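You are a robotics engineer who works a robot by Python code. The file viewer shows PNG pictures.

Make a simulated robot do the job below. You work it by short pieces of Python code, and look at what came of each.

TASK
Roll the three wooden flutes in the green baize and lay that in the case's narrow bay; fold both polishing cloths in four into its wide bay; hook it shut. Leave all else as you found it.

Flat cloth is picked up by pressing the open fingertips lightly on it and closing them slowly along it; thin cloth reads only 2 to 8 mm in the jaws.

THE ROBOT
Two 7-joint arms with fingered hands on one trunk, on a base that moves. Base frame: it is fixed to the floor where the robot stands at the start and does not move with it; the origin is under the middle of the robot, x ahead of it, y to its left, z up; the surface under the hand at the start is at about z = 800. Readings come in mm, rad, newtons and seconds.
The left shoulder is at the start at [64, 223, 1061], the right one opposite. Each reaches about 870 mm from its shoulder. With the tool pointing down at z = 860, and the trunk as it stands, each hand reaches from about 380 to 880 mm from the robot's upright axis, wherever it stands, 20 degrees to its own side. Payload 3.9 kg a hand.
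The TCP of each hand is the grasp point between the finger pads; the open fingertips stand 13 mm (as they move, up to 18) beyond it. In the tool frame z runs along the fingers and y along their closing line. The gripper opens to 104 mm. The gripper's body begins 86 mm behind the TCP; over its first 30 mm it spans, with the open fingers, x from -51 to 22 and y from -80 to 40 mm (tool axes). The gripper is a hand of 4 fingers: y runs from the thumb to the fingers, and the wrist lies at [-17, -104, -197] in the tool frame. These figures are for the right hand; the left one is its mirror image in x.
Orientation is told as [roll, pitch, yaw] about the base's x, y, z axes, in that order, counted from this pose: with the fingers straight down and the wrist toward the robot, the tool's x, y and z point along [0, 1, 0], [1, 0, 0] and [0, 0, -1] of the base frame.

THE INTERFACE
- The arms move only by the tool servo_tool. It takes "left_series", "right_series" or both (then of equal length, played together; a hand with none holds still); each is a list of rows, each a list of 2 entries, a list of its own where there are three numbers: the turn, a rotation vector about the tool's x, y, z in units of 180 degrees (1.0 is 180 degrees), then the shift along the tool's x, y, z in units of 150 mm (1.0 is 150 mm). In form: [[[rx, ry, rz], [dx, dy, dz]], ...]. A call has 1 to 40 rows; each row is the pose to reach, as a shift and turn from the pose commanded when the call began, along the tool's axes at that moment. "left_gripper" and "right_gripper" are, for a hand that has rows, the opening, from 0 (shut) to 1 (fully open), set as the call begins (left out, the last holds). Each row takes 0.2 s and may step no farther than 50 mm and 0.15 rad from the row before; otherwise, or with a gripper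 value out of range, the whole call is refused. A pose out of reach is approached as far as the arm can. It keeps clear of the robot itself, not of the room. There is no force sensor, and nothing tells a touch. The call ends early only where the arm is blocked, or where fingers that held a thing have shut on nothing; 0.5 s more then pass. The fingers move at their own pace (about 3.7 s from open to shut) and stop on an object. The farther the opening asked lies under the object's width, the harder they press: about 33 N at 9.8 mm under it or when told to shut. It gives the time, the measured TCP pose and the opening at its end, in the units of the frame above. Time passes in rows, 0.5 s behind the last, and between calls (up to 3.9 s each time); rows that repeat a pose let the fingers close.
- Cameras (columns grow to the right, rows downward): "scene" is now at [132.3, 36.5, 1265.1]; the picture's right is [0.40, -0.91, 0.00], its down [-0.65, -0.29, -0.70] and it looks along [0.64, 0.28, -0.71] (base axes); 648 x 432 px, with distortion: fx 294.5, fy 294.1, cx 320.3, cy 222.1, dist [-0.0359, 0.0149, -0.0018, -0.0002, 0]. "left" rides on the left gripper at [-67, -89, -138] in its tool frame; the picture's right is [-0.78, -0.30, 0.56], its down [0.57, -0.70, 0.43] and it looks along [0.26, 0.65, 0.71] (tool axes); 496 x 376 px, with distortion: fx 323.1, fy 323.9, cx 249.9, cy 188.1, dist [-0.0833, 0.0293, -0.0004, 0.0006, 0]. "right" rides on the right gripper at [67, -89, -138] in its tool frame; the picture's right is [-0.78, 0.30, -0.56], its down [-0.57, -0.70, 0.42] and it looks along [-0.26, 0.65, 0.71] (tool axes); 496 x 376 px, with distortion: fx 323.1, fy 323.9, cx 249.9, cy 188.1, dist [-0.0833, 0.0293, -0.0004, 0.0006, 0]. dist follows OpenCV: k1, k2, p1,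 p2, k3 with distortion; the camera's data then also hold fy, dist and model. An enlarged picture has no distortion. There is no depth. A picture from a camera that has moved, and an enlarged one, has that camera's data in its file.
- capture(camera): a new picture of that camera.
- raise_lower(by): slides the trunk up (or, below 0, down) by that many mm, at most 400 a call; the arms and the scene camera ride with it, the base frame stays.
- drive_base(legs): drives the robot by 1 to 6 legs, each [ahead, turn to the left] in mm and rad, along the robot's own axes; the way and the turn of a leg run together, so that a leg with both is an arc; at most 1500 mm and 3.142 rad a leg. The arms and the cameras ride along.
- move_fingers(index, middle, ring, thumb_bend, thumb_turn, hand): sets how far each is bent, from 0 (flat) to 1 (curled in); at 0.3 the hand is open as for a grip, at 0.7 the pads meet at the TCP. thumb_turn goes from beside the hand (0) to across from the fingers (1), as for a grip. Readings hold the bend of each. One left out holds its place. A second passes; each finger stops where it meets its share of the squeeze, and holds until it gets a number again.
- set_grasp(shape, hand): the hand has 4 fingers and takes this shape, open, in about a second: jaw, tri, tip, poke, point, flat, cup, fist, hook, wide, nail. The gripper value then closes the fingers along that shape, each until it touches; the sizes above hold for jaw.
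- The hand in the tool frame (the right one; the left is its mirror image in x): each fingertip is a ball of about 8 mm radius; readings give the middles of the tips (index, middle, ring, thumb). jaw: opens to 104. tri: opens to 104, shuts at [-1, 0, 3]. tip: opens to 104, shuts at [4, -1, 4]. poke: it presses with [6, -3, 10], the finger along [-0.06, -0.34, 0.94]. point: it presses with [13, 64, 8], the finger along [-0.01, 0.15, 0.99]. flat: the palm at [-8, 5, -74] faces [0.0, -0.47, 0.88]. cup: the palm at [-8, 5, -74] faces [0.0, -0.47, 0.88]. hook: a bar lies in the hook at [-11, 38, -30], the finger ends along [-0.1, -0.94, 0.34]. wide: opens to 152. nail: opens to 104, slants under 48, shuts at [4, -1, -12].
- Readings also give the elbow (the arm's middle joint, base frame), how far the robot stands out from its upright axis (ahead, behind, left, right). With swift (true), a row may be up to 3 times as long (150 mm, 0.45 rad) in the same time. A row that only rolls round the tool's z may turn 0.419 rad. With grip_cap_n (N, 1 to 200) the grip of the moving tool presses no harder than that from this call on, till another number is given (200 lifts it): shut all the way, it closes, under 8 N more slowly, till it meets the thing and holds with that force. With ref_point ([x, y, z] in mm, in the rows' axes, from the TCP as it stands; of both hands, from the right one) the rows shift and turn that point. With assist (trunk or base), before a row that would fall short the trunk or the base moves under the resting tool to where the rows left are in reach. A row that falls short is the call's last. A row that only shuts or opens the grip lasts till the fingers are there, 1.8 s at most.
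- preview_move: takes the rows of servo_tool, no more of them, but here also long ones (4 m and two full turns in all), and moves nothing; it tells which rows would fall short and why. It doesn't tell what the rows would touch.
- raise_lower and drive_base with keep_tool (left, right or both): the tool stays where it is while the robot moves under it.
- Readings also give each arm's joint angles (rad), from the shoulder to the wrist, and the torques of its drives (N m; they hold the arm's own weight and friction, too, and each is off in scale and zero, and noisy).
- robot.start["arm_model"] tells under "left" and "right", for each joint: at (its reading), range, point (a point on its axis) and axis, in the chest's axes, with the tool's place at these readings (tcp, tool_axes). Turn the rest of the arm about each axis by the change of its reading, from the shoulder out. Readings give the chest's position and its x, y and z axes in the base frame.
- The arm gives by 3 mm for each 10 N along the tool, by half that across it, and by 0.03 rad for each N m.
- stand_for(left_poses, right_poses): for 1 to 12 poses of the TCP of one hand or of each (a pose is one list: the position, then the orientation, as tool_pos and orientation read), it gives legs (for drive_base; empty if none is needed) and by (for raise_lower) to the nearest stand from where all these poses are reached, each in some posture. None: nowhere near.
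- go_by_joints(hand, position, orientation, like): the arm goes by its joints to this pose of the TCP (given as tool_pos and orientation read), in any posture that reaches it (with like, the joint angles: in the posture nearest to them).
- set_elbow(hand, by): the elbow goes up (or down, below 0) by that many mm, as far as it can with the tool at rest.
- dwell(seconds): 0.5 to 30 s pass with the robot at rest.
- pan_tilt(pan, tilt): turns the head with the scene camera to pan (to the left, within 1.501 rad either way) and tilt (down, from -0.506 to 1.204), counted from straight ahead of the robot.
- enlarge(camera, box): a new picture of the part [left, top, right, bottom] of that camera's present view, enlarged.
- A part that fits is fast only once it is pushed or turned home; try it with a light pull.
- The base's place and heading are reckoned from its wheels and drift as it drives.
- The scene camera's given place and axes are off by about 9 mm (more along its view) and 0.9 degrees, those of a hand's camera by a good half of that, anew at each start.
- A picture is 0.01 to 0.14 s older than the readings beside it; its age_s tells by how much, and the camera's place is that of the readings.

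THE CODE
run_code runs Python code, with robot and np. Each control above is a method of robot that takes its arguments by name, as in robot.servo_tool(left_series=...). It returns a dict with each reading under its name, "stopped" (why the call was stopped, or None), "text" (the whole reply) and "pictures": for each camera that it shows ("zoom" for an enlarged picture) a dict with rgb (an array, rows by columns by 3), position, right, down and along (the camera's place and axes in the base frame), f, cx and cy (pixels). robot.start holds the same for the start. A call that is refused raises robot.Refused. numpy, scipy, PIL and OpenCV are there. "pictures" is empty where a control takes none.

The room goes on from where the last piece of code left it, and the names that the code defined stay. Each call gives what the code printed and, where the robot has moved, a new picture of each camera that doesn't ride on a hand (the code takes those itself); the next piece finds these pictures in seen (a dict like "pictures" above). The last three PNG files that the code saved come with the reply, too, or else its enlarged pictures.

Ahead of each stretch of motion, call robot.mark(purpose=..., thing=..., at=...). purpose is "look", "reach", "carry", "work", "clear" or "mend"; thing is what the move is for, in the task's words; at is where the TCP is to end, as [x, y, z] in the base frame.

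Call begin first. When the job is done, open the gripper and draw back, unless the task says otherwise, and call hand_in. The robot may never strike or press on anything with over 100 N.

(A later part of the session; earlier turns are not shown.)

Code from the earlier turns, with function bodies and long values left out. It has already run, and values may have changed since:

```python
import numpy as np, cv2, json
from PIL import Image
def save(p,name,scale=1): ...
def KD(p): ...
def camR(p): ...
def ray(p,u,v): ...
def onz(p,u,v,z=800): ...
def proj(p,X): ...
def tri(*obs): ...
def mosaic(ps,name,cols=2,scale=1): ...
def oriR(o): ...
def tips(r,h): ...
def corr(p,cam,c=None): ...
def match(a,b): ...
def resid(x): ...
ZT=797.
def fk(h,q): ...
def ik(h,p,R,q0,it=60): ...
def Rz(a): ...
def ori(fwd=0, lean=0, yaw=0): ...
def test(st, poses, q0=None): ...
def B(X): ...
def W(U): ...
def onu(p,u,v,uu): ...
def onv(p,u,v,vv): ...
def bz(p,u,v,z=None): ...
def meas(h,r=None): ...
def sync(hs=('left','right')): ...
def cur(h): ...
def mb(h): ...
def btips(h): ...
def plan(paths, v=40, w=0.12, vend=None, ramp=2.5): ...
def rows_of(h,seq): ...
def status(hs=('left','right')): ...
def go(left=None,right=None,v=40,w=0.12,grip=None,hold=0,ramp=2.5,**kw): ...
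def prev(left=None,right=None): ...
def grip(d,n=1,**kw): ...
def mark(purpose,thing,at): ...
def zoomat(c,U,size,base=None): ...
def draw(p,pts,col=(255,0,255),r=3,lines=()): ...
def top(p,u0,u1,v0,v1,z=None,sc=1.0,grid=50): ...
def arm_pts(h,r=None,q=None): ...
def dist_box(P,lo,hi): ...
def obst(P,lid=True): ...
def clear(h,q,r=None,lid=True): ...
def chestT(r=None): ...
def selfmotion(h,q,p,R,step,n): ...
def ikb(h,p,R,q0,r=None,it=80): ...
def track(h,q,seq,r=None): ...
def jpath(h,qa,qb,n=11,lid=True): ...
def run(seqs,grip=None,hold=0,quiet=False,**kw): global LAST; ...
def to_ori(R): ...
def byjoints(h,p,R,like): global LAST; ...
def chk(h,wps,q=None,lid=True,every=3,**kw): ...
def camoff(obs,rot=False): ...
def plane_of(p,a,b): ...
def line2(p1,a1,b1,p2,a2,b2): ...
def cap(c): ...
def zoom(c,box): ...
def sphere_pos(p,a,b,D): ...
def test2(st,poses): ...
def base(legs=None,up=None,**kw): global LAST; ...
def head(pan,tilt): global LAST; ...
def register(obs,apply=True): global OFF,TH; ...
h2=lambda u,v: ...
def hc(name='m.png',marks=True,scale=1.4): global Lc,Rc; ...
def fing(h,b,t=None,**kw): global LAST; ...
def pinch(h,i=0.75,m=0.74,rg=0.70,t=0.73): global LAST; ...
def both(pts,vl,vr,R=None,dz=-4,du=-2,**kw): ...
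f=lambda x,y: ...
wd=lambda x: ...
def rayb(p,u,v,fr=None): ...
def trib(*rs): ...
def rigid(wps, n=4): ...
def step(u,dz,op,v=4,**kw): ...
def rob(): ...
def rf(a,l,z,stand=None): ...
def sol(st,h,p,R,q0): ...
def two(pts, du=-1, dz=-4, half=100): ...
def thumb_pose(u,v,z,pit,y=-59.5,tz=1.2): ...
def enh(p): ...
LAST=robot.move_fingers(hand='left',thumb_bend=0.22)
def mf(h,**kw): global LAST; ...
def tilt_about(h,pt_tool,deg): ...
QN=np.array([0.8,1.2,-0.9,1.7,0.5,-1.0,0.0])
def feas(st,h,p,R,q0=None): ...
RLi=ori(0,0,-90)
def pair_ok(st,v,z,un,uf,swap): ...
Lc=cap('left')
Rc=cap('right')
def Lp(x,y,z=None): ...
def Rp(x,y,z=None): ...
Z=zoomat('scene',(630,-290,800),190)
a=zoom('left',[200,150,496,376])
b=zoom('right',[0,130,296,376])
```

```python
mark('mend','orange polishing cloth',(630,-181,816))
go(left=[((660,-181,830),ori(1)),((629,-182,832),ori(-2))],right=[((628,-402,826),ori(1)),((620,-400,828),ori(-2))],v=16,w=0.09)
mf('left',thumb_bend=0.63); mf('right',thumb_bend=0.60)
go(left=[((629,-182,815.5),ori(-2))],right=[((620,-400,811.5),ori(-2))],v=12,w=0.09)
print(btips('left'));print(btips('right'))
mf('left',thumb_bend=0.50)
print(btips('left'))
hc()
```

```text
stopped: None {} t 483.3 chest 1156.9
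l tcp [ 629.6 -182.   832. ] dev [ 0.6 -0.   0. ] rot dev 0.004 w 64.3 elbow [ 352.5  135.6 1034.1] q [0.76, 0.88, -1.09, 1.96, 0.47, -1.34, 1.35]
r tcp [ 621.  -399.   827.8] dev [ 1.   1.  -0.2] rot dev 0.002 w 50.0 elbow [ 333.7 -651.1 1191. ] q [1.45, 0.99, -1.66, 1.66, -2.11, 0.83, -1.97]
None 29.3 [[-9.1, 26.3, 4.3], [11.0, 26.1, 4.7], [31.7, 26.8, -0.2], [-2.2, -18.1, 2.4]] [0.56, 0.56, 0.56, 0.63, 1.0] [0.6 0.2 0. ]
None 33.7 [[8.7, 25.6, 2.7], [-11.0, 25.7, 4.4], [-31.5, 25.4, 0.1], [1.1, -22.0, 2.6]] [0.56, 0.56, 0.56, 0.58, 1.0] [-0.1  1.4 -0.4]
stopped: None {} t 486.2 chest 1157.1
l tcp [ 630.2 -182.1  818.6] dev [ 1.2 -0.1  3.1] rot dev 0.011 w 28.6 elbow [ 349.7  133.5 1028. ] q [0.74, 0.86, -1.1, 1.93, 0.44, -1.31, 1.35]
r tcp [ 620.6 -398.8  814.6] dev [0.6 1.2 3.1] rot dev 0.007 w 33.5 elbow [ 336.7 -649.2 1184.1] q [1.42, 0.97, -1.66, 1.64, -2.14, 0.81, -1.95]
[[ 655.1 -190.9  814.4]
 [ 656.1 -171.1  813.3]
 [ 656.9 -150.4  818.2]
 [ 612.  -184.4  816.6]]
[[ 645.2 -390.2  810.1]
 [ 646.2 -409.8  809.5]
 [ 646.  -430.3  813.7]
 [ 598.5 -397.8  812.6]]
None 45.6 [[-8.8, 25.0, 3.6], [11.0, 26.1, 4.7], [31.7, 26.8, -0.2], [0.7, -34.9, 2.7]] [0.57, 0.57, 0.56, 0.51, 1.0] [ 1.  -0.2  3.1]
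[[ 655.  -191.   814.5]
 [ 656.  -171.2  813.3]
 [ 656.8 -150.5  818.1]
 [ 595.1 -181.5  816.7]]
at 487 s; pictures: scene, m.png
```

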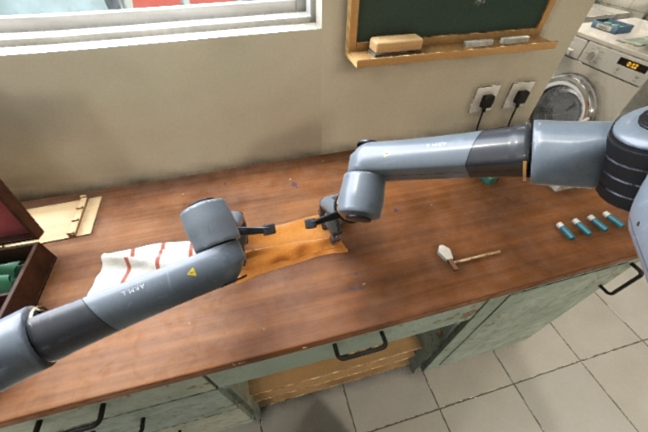

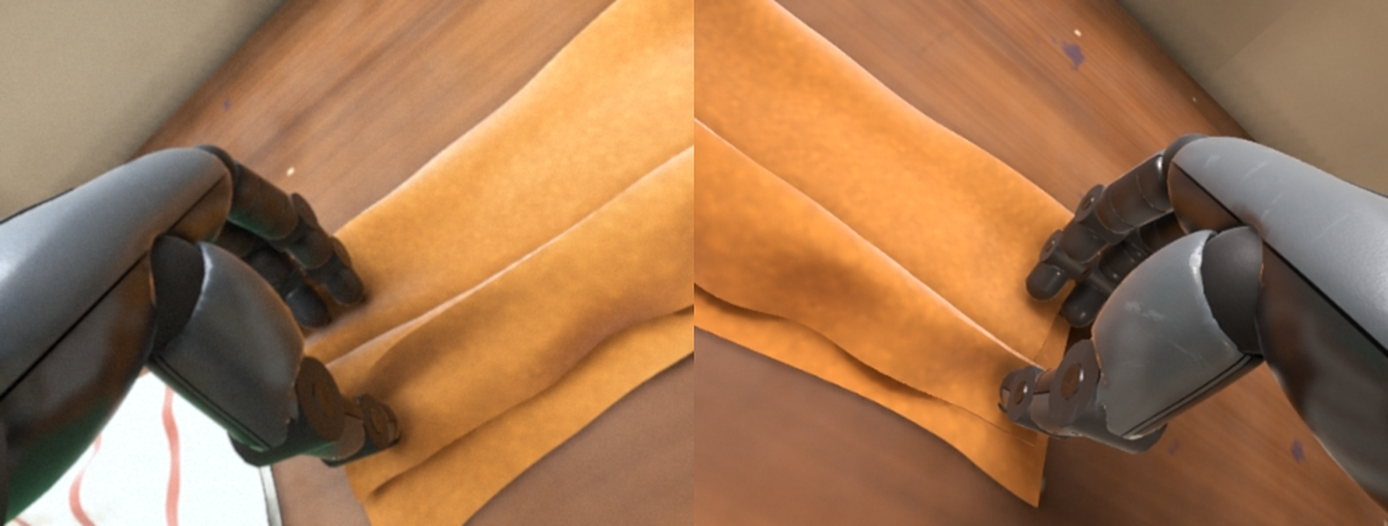

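```python
print('L top corner',Lp(368,498,807),Lp(470,428,807),'bottom',Lp(470,520,804),Lp(560,443,804),'fold',Lp(340,232,808))
print('R top',Rp(1035,445,803),'bottom',Rp(1038,506,800))
mf('left',thumb_bend=0.35); mf('right',thumb_bend=0.45)
print(btips('left'));print(btips('right'))
hc(); Z=zoomat('scene',(620,-290,800),190); save(Z,'z.png',1.6)
```

```text
L top corner [ 579.2 -166.5  807. ] [ 583.1 -210.   807. ] bottom [ 559.9 -196.1  804. ] [ 567.2 -231.7  804. ] fold [ 688.3 -197.2  808. ]
R top [ 588.  -412.7  803. ] bottom [ 570.2 -423.6  800. ]
None 65.0 [[-8.8, 25.0, 3.6], [11.0, 26.1, 4.7], [31.7, 26.8, -0.2], [2.8, -53.8, 2.8]] [0.56, 0.57, 0.56, 0.33, 1.0] [ 1.1 -0.1  3.1]
None 52.2 [[8.6, 24.7, 3.8], [-11.0, 25.7, 4.4], [-31.5, 25.4, 0.1], [-2.6, -41.1, 3.0]] [0.57, 0.56, 0.56, 0.46, 1.0] [0.8 1.2 2.9]
[[ 655.  -190.9  814.4]
 [ 656.  -171.1  813.3]
 [ 656.8 -150.4  818.1]
 [ 576.2 -179.4  817.1]]
[[ 645.4 -390.2  810. ]
 [ 646.4 -409.8  809.3]
 [ 646.3 -430.3  813.6]
 [ 579.7 -401.5  812.5]]
at 489 s; pictures: scene, m.png, z.png
```

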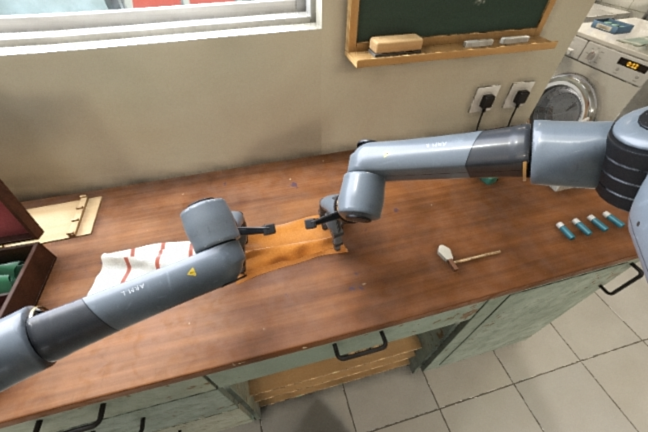

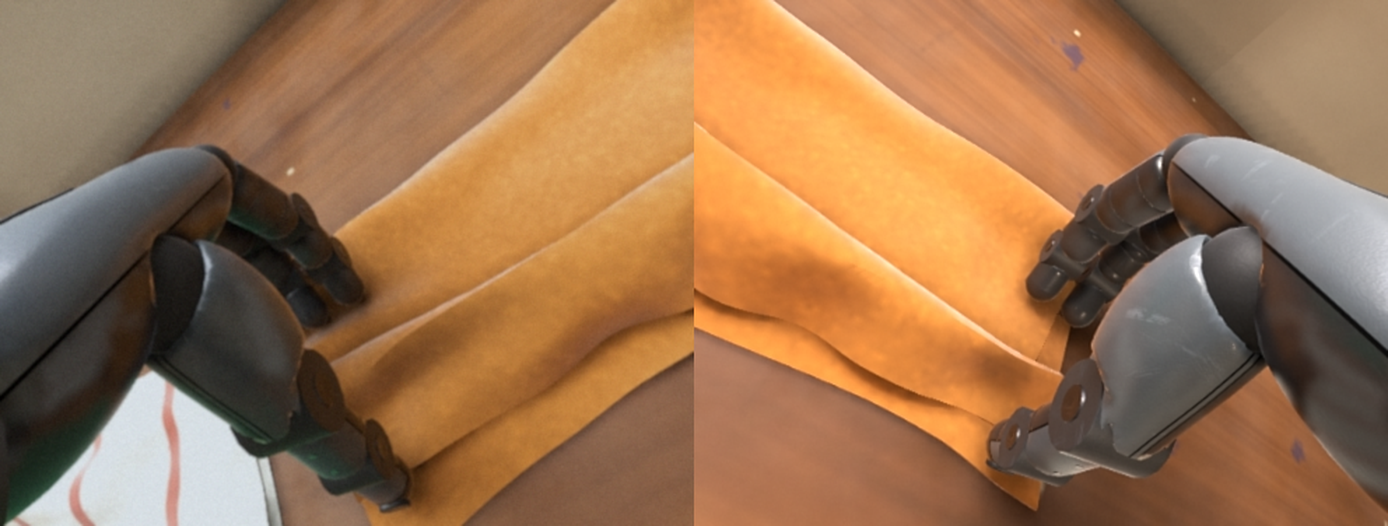

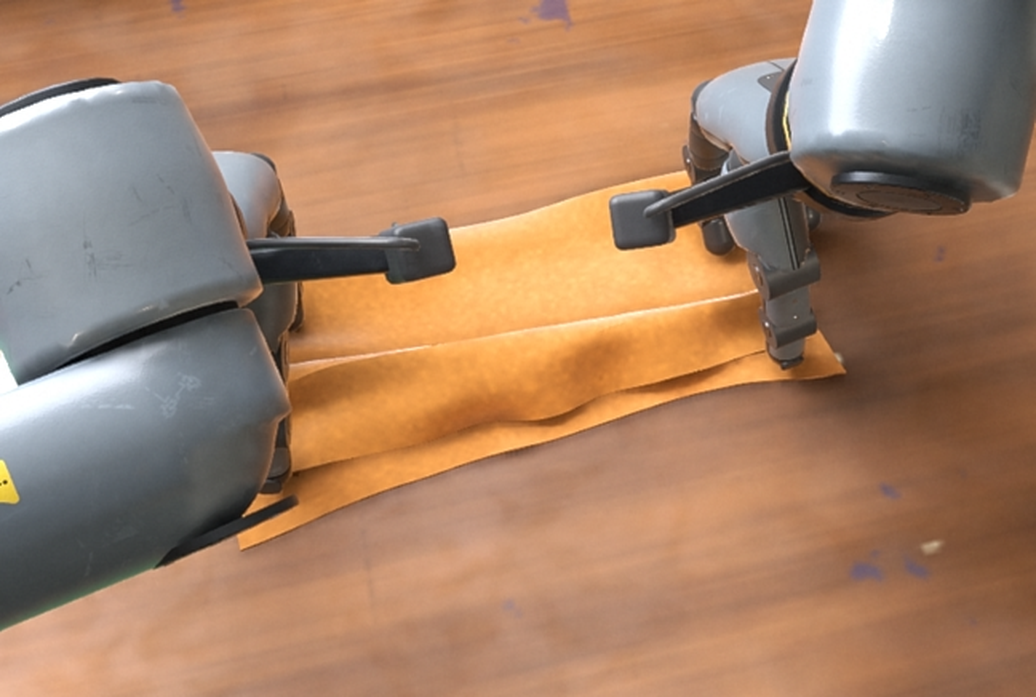

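```python
go(left=[((625,-181,830),ori(0))],right=[((624,-399,826),ori(0))],v=14,w=0.09)
mf('left',thumb_bend=0.57); mf('right',thumb_bend=0.57)
go(left=[((623,-181,814.8),ori(0.7))],right=[((624,-399,810.8),ori(0.7))],v=12,w=0.09)
print(btips('left'));print(btips('right'))
mf('left',thumb_bend=0.46); mf('right',thumb_bend=0.46)
print(btips('left'));print(btips('right'))
hc()
```

```text
stopped: None {} t 490.0 chest 1157.1
l tcp [ 625.6 -181.3  830.1] dev [ 0.6 -0.3  0.1] rot dev 0.003 w 65.7 elbow [ 346.6  138.9 1030. ] q [0.74, 0.88, -1.09, 1.98, 0.41, -1.33, 1.37]
r tcp [ 625.  -398.5  825.8] dev [ 1.   0.5 -0.2] rot dev 0.006 w 52.6 elbow [ 335.  -650.7 1189.2] q [1.44, 0.99, -1.65, 1.66, -2.16, 0.82, -1.93]
None 38.6 [[-9.3, 26.4, 4.4], [11.0, 26.1, 4.7], [31.7, 26.8, -0.2], [-1.1, -26.5, 3.2]] [0.56, 0.56, 0.56, 0.54, 1.0] [ 0.3 -0.4  0.4]
None 38.8 [[8.8, 26.2, 4.3], [-11.0, 25.7, 4.4], [-31.5, 25.4, 0.1], [0.1, -26.9, 3.4]] [0.56, 0.56, 0.56, 0.55, 1.0] [ 0.7  0.5 -0.3]
stopped: None {} t 492.7 chest 1157.2
l tcp [ 623.3 -181.2  817.7] dev [ 0.3 -0.2  2.9] rot dev 0.002 w 38.1 elbow [ 342.9  138.1 1024. ] q [0.71, 0.87, -1.11, 1.97, 0.37, -1.31, 1.39]
r tcp [ 624.3 -397.3  814.8] dev [0.3 1.7 4. ] rot dev 0.004 w 38.9 elbow [ 336.7 -649.2 1182. ] q [1.42, 0.97, -1.66, 1.66, -2.22, 0.81, -1.89]
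[[ 649.7 -190.4  813.7]
 [ 649.4 -170.1  813.4]
 [ 650.  -149.4  818.2]
 [ 597.4 -180.9  813.5]]
[[ 650.5 -388.5  810.9]
 [ 650.  -408.3  810.7]
 [ 649.6 -428.8  814.9]
 [ 597.4 -398.1  811.5]]
None 50.0 [[-9.3, 26.4, 4.4], [11.0, 26.1, 4.7], [31.7, 26.8, -0.2], [1.3, -37.3, 2.9]] [0.56, 0.57, 0.56, 0.5, 1.0] [ 0.5 -0.2  2.8]
None 47.2 [[8.8, 26.2, 4.3], [-11.0, 25.7, 4.4], [-31.5, 25.4, 0.1], [-2.1, -36.4, 3.2]] [0.56, 0.56, 0.56, 0.51, 1.0] [0.9 2.  3.7]
[[ 650.3 -190.5  813.5]
 [ 648.6 -170.5  814.2]
 [ 650.5 -149.5  818. ]
 [ 586.5 -180.1  814.1]]
[[ 651.2 -388.2  810.6]
 [ 650.7 -408.   810.4]
 [ 650.3 -428.5  814.7]
 [ 588.6 -399.1  810.8]]
at 495 s; pictures: scene, m.png
```

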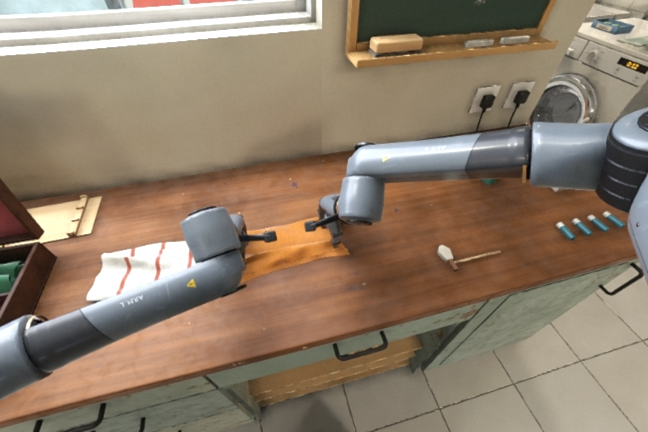

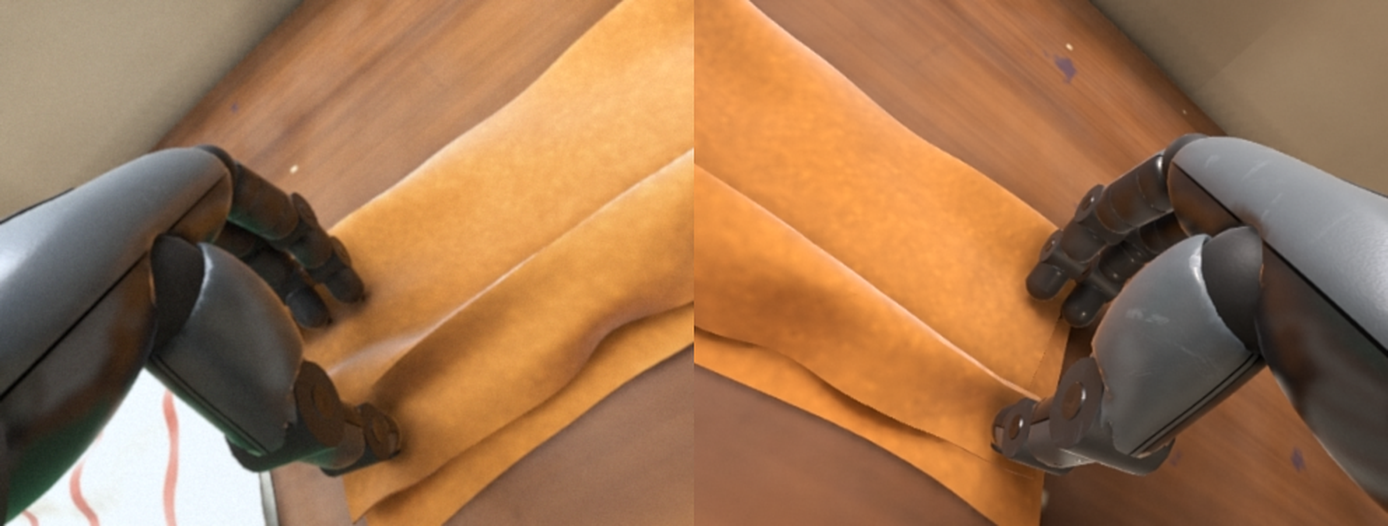

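```python
print('L top corner',Lp(352,522,807),Lp(470,445,807),'bottom',Lp(450,522,804),Lp(560,433,804),'fold',Lp(335,225,808))
print('R top',Rp(1035,476,803),Rp(900,418,803),'bottom',Rp(995,522,800),Rp(900,455,800),'fold',Rp(1060,225,804))
Z=zoomat('scene',(620,-290,800),190); save(Z,'z.png',1.6)
a=zoom('left',[200,150,496,376]); b=zoom('right',[0,130,296,376])
save(a,'a.png',1.6); save(b,'b.png',1.6)
```

```text
L top corner [ 568.2 -158.6  807. ] [ 572.  -207.5  807. ] bottom [ 555.7 -190.4  804. ] [ 563.3 -232.8  804. ] fold [ 689.9 -194.7  808. ]
R top [ 582.1 -413.8  803. ] [ 576.9 -361.   803. ] bottom [ 563.4 -406.2  800. ] [ 567.9 -367.2  800. ] fold [ 693.7 -385.3  804. ]
at 495 s; pictures: z.png, a.png, b.png
```

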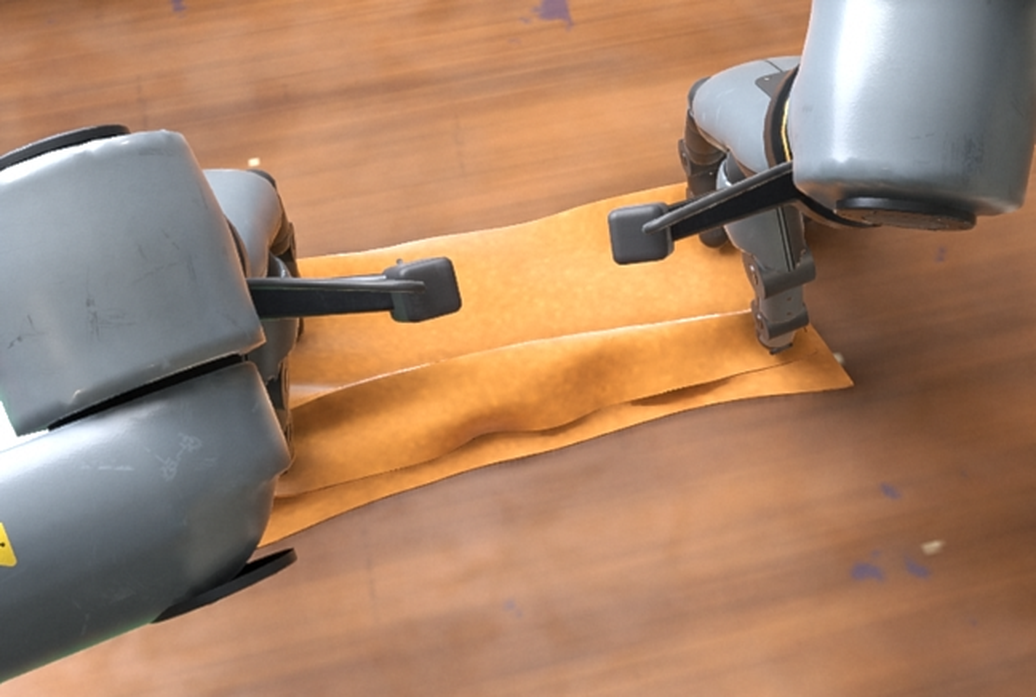

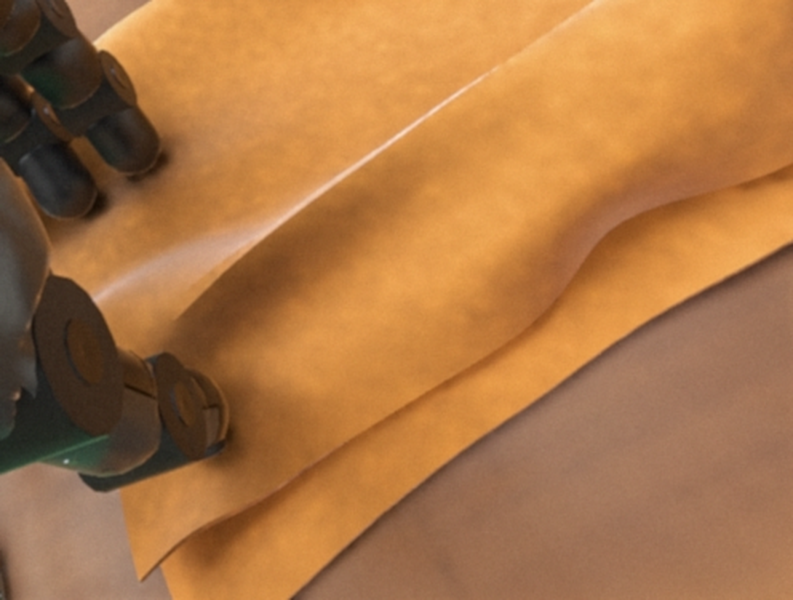

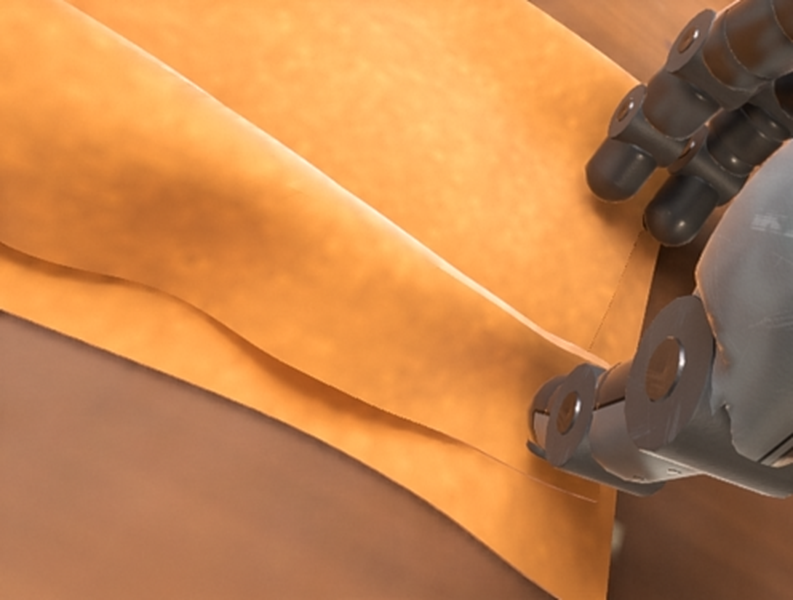

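```python
go(right=[tilt_about('right',[-2,-36,3],1.1)],v=5,w=0.03)
print(btips('right'))
mf('left',thumb_bend=0.41); mf('right',thumb_bend=0.38)
print(btips('left'));print(btips('right'))
hc()
```

```text
stopped: None {} t 495.2 chest 1156.9
r tcp [ 625.1 -397.2  813.9] dev [1.  1.8 3.8] rot dev 0.005 w 48.7 elbow [ 338.  -647.6 1182.1] q [1.42, 0.96, -1.66, 1.64, -2.19, 0.81, -1.92]
[[ 651.3 -388.4  809.5]
 [ 650.  -408.4  809.8]
 [ 650.4 -428.7  813.8]
 [ 588.  -398.9  811.1]]
None 57.1 [[-9.3, 26.4, 4.4], [10.7, 24.8, 3.6], [31.7, 26.8, -0.2], [3.5, -45.6, 3.2]] [0.56, 0.57, 0.56, 0.43, 1.0] [ 0.7 -0.4  2.7]
None 60.3 [[9.1, 25.1, 4.7], [-11.2, 25.0, 4.0], [-31.5, 25.4, 0.1], [-3.3, -50.1, 3.1]] [0.57, 0.57, 0.56, 0.39, 1.0] [1.  1.9 3.5]
[[ 650.2 -190.7  813.5]
 [ 648.5 -170.7  814.3]
 [ 650.4 -149.6  818. ]
 [ 578.2 -178.1  813.6]]
[[ 650.2 -388.   809. ]
 [ 650.1 -408.3  809.7]
 [ 650.5 -428.6  813.6]
 [ 575.  -400.5  810.4]]
at 497 s; pictures: scene, m.png
```

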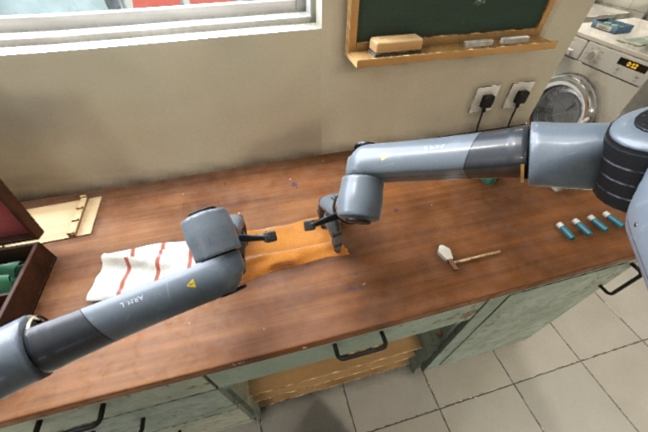

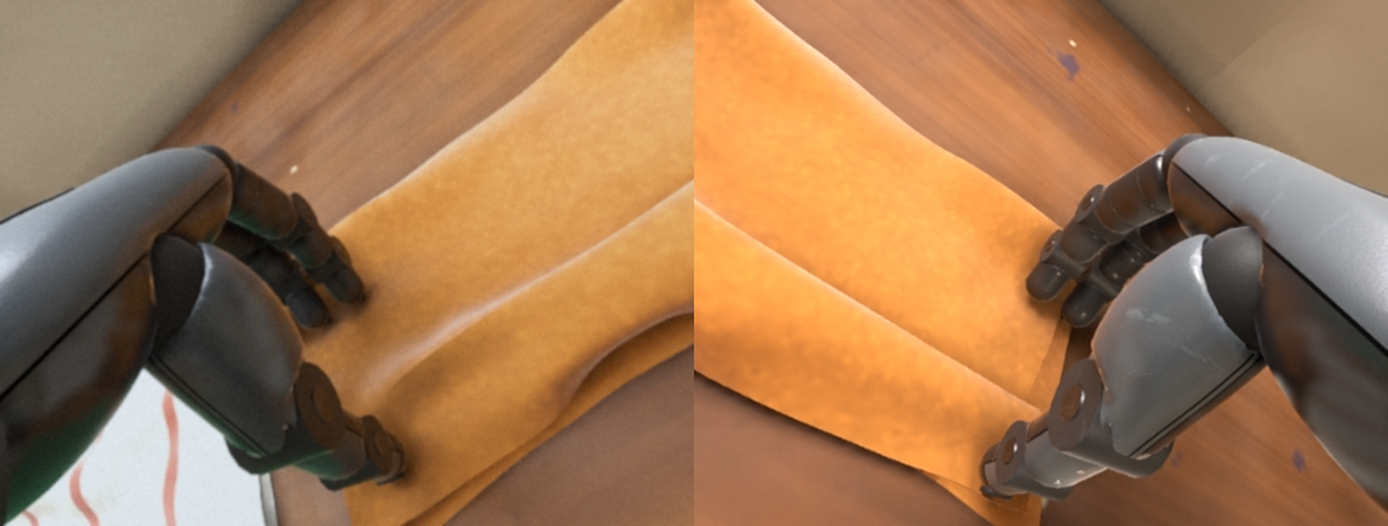

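```python
mark('clear','orange polishing cloth',(600,-20,940))
go(left=[((623,-181,840),ori(0.7)),((615,-120,915),ori(0,0,-15)),((590,-10,950),ori(0,0,-30))],right=[((624,-399,836),ori(0)),((610,-420,900),ori(0)),((585,-440,950),ori(0))],v=35,w=0.1)
S=cap('scene')
Z=zoomat('scene',(620,-150,800),330); save(Z,'z.png',1.8)
Image.fromarray(top(Z,500,780,-470,180,z=799,sc=2.0)).save('t.png')
print(QN)
print({k:v for k,v in LAST.items() if k not in('text','pictures')}.keys())
```

```text
stopped: None {} t 499.6 chest 1157.0
l tcp [590.5  -9.5 950.2] dev [0.5 0.5 0.2] rot dev 0.004 w 57.8 elbow [ 219.2  250.2 1210.1] q [0.55, 1.74, -0.69, 2.28, 1.32, -0.73, 0.49]
r tcp [ 585.1 -438.9  949.3] dev [ 0.1  1.1 -0.7] rot dev 0.002 w 60.9 elbow [ 263.9 -701.2 1248.9] q [1.59, 1.33, -1.58, 1.92, -1.92, 0.93, -2.12]
[ 0.8  1.2 -0.9  1.7  0.5 -1.   0. ]
dict_keys(['stopped', 'time', 'left_tool_pos', 'left_orientation', 'left_width', 'left_shape', 'left_bend', 'left_fingertips', 'left_joint angles', 'left_joint torques', 'left_elbow', 'right_tool_pos', 'right_orientation', 'right_width', 'right_shape', 'right_bend', 'right_fingertips', 'right_joint angles', 'right_joint torques', 'right_elbow', "left joints allow a turn about the tool's z of", "right joints allow a turn about the tool's z of", 'trunk travel left (down, up)', 'robot x, y, heading', 'stands out', 'chest position', 'chest axes', 'head pan, tilt'])
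at 500 s; pictures: scene, z.png, t.png
```

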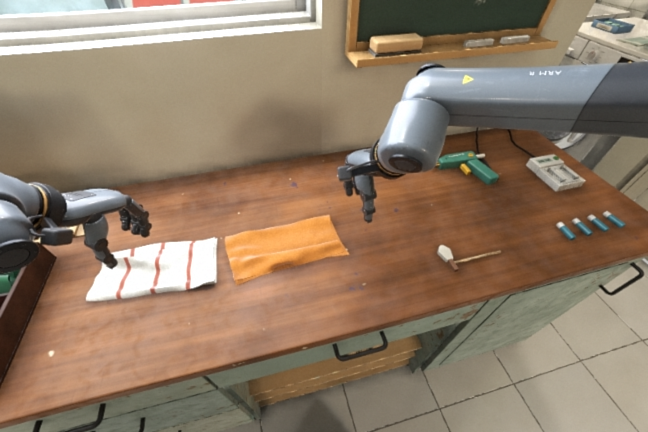

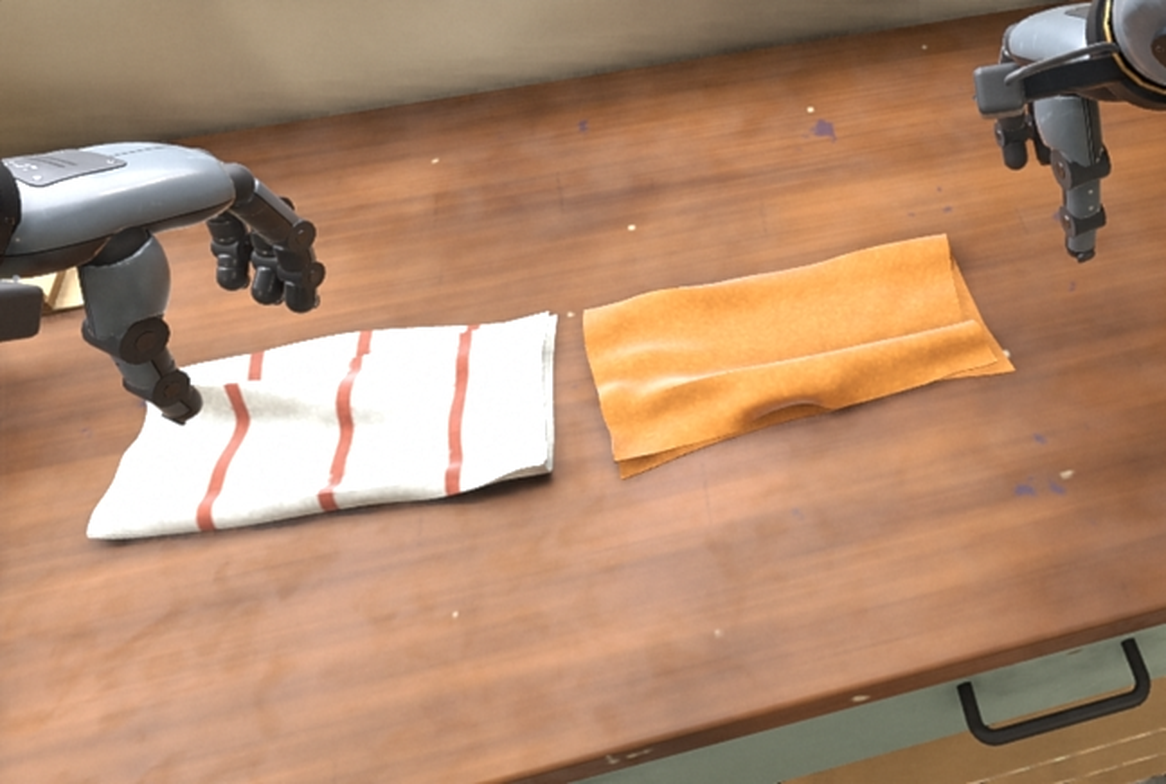

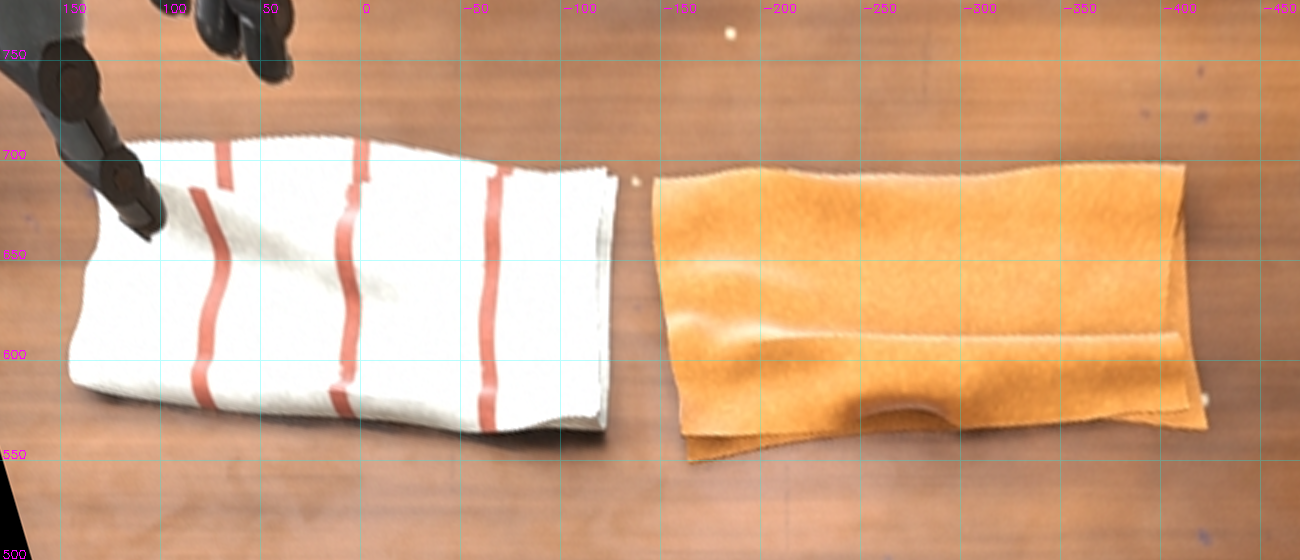

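```python
print(LAST['stands out'],LAST['chest position'],LAST['trunk travel left (down, up)'])
print(np.round(RLi,2),np.round(ori(0,0,-90),2))
def pr(st,un,uf,v,z,yaw=0):
    a=feas(st,'left',(uf,v,z),ori(0,0,-90+yaw)); b=feas(st,'right',(un,v,z-4),ori(0,0,90+yaw))
    return ('%s/%s'%(('%.2f,m%.2f'%(a[1][3],a[2])) if a[0] else 'X',('%.2f,m%.2f'%(b[1][3],b[2])) if b[0] else 'X'))
for sv in (100,130,160,190):
  for ch in (1157,):
    print('stand v',sv)
    for hd in (-0.2,-0.35,-0.5,-0.65):
        st=(65,sv,hd,ch); print('  hd',hd,'white',pr(st,587,674,-92,818),'orange',pr(st,582,669,-188,818))
    for hd in (0.2,0.35,0.5,0.65):
        st=(65,sv,hd,ch); print('  hd',hd,'bay',[pr(st,480,568,v,z) for v,z in ((290,930),(400,825),(450,1040),(580,930),(470,825))])
```

```text
[620.0, 240.0, 580.0, 510.0] [133.6, -200.4, 1157.0] [-610.0, 330.0]
[[ 1.  0.  0.]
 [ 0. -1.  0.]
 [ 0.  0. -1.]] [[ 1.  0.  0.]
 [ 0. -1.  0.]
 [ 0.  0. -1.]]
stand v 100
  hd -0.2 white 1.17,m0.76/1.60,m0.79 orange 0.60,m0.39/1.51,m0.69
  hd -0.35 white 1.40,m1.01/1.41,m0.74 orange 1.05,m0.72/1.32,m0.65
  hd -0.5 white 1.59,m0.93/1.18,m0.70 orange 1.31,m0.97/1.07,m0.60
  hd -0.65 white 1.74,m0.78/0.85,m0.44 orange 1.51,m1.01/0.63,m0.48
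  hd 0.2 bay ['1.81,m0.70/2.09,m0.42', '1.57,m0.69/1.60,m0.66', '1.54,m0.40/1.54,m0.66', '1.13,m0.33/X', '1.41,m0.59/1.29,m0.45']
  hd 0.35 bay ['1.64,m0.67/2.23,m0.29', '1.40,m0.64/1.76,m0.76', '1.38,m0.38/1.71,m0.80', '0.89,m0.29/0.96,m0.35', '1.23,m0.55/1.47,m0.64']
  hd 0.5 bay ['1.45,m0.63/2.35,m0.16', '1.17,m0.60/1.90,m0.61', '1.15,m0.34/1.87,m0.64', 'X/1.23,m0.58', '0.96,m0.50/1.64,m0.82']
  hd 0.65 bay ['1.21,m0.59/2.46,m0.05', '0.84,m0.54/2.03,m0.48', '0.82,m0.27/2.02,m0.49', 'X/1.44,m0.80', 'X/1.80,m0.72']
stand v 130
  hd -0.2 white 1.04,m0.67/1.57,m0.76 orange X/1.45,m0.66
  hd -0.35 white 1.30,m0.92/1.38,m0.71 orange 0.86,m0.60/1.26,m0.61
  hd -0.5 white 1.51,m1.01/1.15,m0.67 orange 1.18,m0.87/0.98,m0.56
  hd -0.65 white 1.67,m0.84/0.79,m0.46 orange 1.40,m1.08/0.36,m0.33
  hd 0.2 bay ['1.82,m0.69/2.17,m0.34', '1.62,m0.72/1.72,m0.75', '1.61,m0.43/1.67,m0.76', '1.26,m0.38/0.90,m0.23', '1.49,m0.64/1.44,m0.55']
  hd 0.35 bay ['1.66,m0.69/2.30,m0.21', '1.45,m0.68/1.86,m0.65', '1.45,m0.41/1.83,m0.68', '1.05,m0.35/1.19,m0.48', '1.31,m0.59/1.60,m0.73']
  hd 0.5 bay ['1.46,m0.66/2.42,m0.09', '1.23,m0.63/2.00,m0.52', '1.23,m0.38/1.98,m0.53', '0.69,m0.28/1.40,m0.68', '1.06,m0.54/1.76,m0.76']
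  hd 0.65 bay ['1.24,m0.62/X', '0.93,m0.58/2.12,m0.39', '0.94,m0.32/2.12,m0.39', 'X/1.59,m0.89', '0.63,m0.47/1.90,m0.61']
stand v 160
  hd -0.2 white 0.87,m0.56/1.54,m0.73 orange X/1.38,m0.62
  hd -0.35 white 1.19,m0.83/1.35,m0.68 orange 0.49,m0.41/1.18,m0.57
  hd -0.5 white 1.41,m1.05/1.10,m0.64 orange 1.02,m0.77/0.88,m0.52
  hd -0.65 white 1.59,m0.92/0.70,m0.46 orange 1.28,m1.03/X
  hd 0.2 bay ['1.83,m0.68/2.24,m0.27', '1.66,m0.76/1.82,m0.70', '1.67,m0.47/1.79,m0.73', '1.37,m0.43/1.15,m0.37', '1.55,m0.67/1.56,m0.63']
  hd 0.35 bay ['1.66,m0.72/2.37,m0.14', '1.49,m0.71/1.95,m0.56', '1.50,m0.45/1.94,m0.57', '1.18,m0.40/1.37,m0.58', '1.38,m0.63/1.72,m0.79']
  hd 0.5 bay ['1.47,m0.68/2.48,m0.03', '1.28,m0.66/2.08,m0.43', '1.30,m0.41/2.08,m0.43', '0.90,m0.34/1.55,m0.78', '1.15,m0.58/1.87,m0.65']
  hd 0.65 bay ['1.24,m0.58/X', '1.00,m0.60/2.20,m0.31', '1.03,m0.36/2.22,m0.29', 'X/1.73,m0.79', '0.80,m0.53/2.00,m0.51']
stand v 190
  hd -0.2 white 0.59,m0.39/1.49,m0.70 orange X/1.30,m0.57
  hd -0.35 white 1.05,m0.73/1.30,m0.65 orange X/1.08,m0.53
  hd -0.5 white 1.31,m0.98/1.04,m0.60 orange 0.80,m0.64/0.72,m0.47
  hd -0.65 white 1.50,m1.01/0.55,m0.43 orange 1.13,m0.93/X
  hd 0.2 bay ['1.83,m0.68/2.31,m0.20', '1.69,m0.79/1.91,m0.60', '1.71,m0.50/1.89,m0.62', '1.46,m0.47/1.33,m0.48', '1.61,m0.71/1.68,m0.72']
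  hd 0.35 bay ['1.66,m0.74/2.43,m0.08', '1.52,m0.74/2.04,m0.47', '1.55,m0.48/2.04,m0.47', '1.28,m0.44/1.52,m0.67', '1.43,m0.67/1.83,m0.69']
  hd 0.5 bay ['1.47,m0.71/X', '1.32,m0.70/2.17,m0.35', '1.35,m0.45/2.18,m0.34', '1.03,m0.39/1.69,m0.82', '1.21,m0.62/1.96,m0.55']
  hd 0.65 bay ['1.24,m0.53/X', '1.05,m0.58/2.28,m0.23', '1.10,m0.40/2.31,m0.21', '0.57,m0.30/1.85,m0.66', '0.91,m0.57/2.09,m0.42']
at 500 s; pictures: none, as the robot has not moved
```

```python
c,hd=rob(); print(c,hd)
p=rf(560,-200,955); R=ori(0,0,np.degrees(hd)+65)
q,ep,er,mg,pts=ikb('right',p,R,QN); print(p,q,ep,er,mg)
mark('reach','white polishing cloth',p)
byjoints('right',p,R,q)
print(LAST['stands out'])
```

```text
[  43.1 -237. ] -0.09869320142874788
[ 580.6 -491.2  955. ] [ 0.7  1.2 -0.6  1.9  1.7 -1.1 -0.4] 2.360884497795176e-13 5.968758688441213e-17 0.5650181675975279
None 504.9
r tcp [ 581.3 -490.6  955.1] dev [0.7 0.6 0.1] rot dev 0.003 w 61.0 elbow [ 220.6 -728.8 1109.1] q [0.72, 1.23, -0.58, 1.95, 1.67, -1.14, -0.4]
[630.0, 240.0, 580.0, 540.0]
at 505 s; pictures: scene
```

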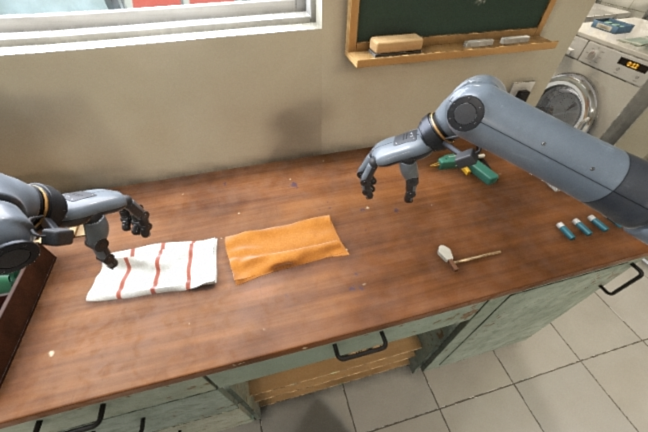

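```python
mark('reach','white polishing cloth',(630,-92,950))
base(legs=[[0,-1.56]])
c,hd=rob(); tgt=np.array([62,132.]); d=c-tgt; want=np.arctan2(d[1],d[0]); print(c,hd,want,np.linalg.norm(d))
```

```text
None
robot [  42.3 -241.2] heading -1.585 chest 1157.1 [620.0, 240.0, 580.0, 550.0]
[  42.3 -241.2] -1.5846932014287478 -1.623404992254141 373.7143348256668
at 509 s; pictures: scene
```

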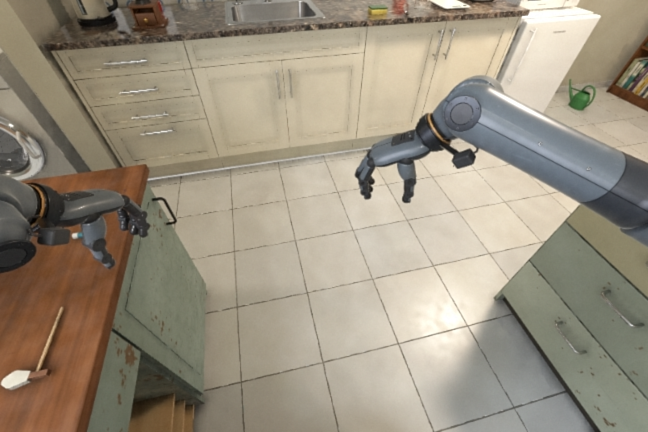

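```python
base(legs=[[-374,-0.07],[0,1.37]])
head(0.0,0.85)
S=cap('scene'); save(S,'s.png',2)
```

```text
None
robot [ 66.5 136.4] heading -0.339 chest 1157.1 [620.0, 240.0, 580.0, 550.0]
at 516 s; pictures: scene, s.png
```

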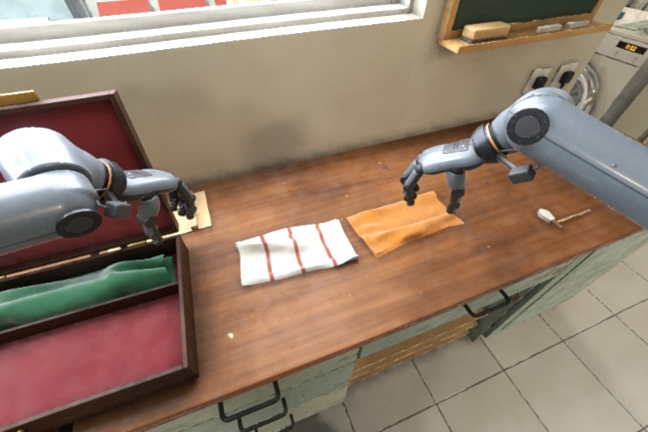

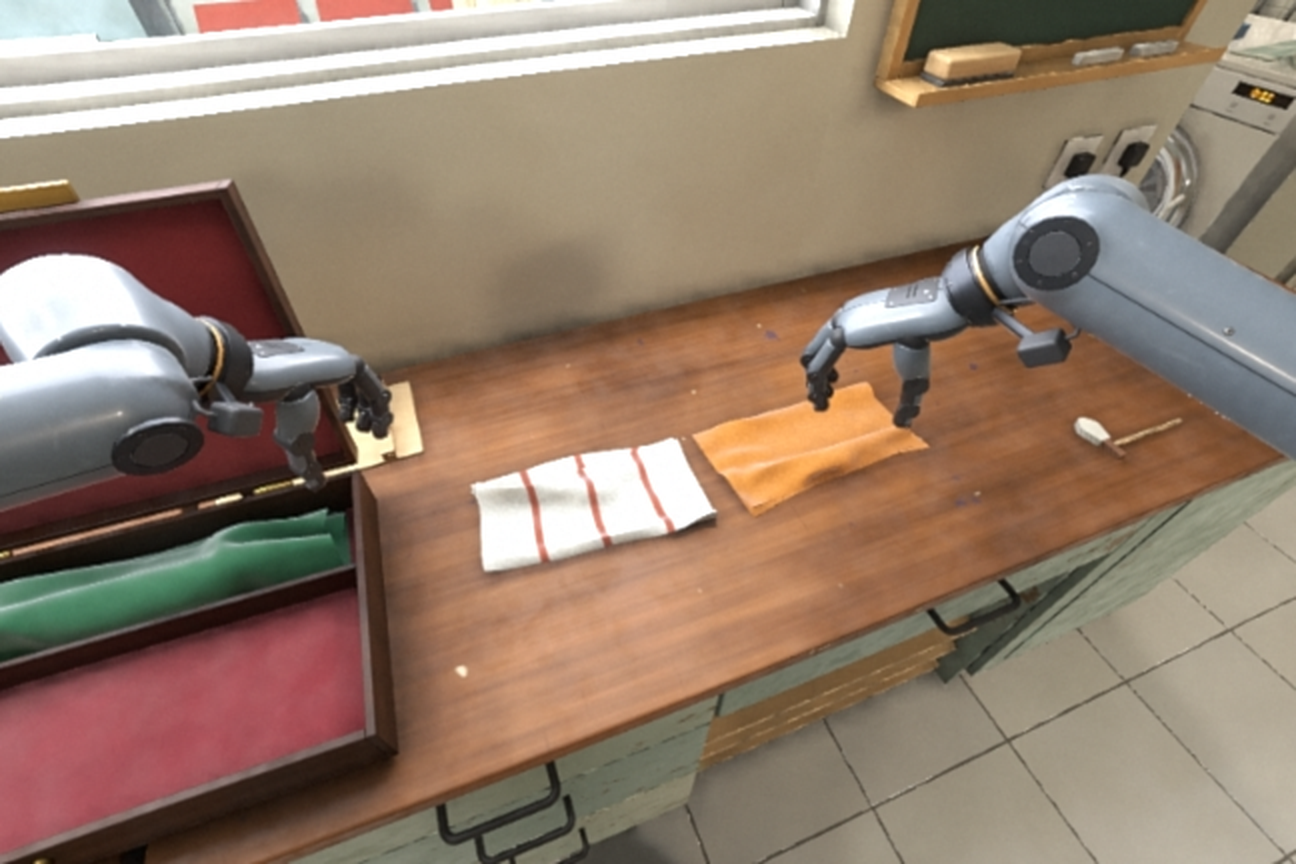

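```python
def speck(pic,U,r=14):
    q=proj(pic,W([U[0],U[1],ZT if len(U)<3 else U[2]])[None])[0]; x,y=int(round(q[0])),int(round(q[1]))
    g=pic['rgb'].astype(float)[...,1]; sub=g[y-r:y+r+1,x-r:x+r+1]; sub=cv2.GaussianBlur(sub,(0,0),1.2); sub=sub-np.median(sub); m=np.clip(sub-0.6*sub.max(),0,None)
    yy,xx=np.mgrid[y-r:y+r+1,x-r:x+r+1]; return (m*xx).sum()/m.sum(),(m*yy).sum()/m.sum(),sub.max()
obs=[]
for U in [(880.4,-36.5),(764,-183.5),(489.3,179.7)]:
    z=zoomat('scene',(U[0],U[1],797),45); x,y,s=speck(z,U,130); print(U,x,y,s,bz(z,x,y)); obs.append((z,x,y,U))
register(obs); sync(); print(rob())
Z=zoomat('scene',(630,-70,800),230); save(Z,'z.png',1.8)
Image.fromarray(top(Z,520,760,-260,170,z=799,sc=2.5)).save('t.png')
```

```text
(880.4, -36.5) 314.5909753823227 288.1302557584832 130.1210998109862 [861.2 -28.5 797. ]
(764, -183.5) 328.3123294768635 275.3797049706624 121.61945180353527 [ 748.6 -177.8  797. ]
(489.3, 179.7) 324.1309634242368 338.3298204760998 110.43131461907649 [471.8 182.2 797. ]
dTH 0.0096 OFF [-6.   1.4  0. ] scale 0.9944 res [[-2.2, 0.2], [0.4, -0.1], [1.8, -0.1]]
(array([ 85.3, 137. ]), np.float64(-0.35027697775360395))
at 516 s; pictures: z.png, t.png
```

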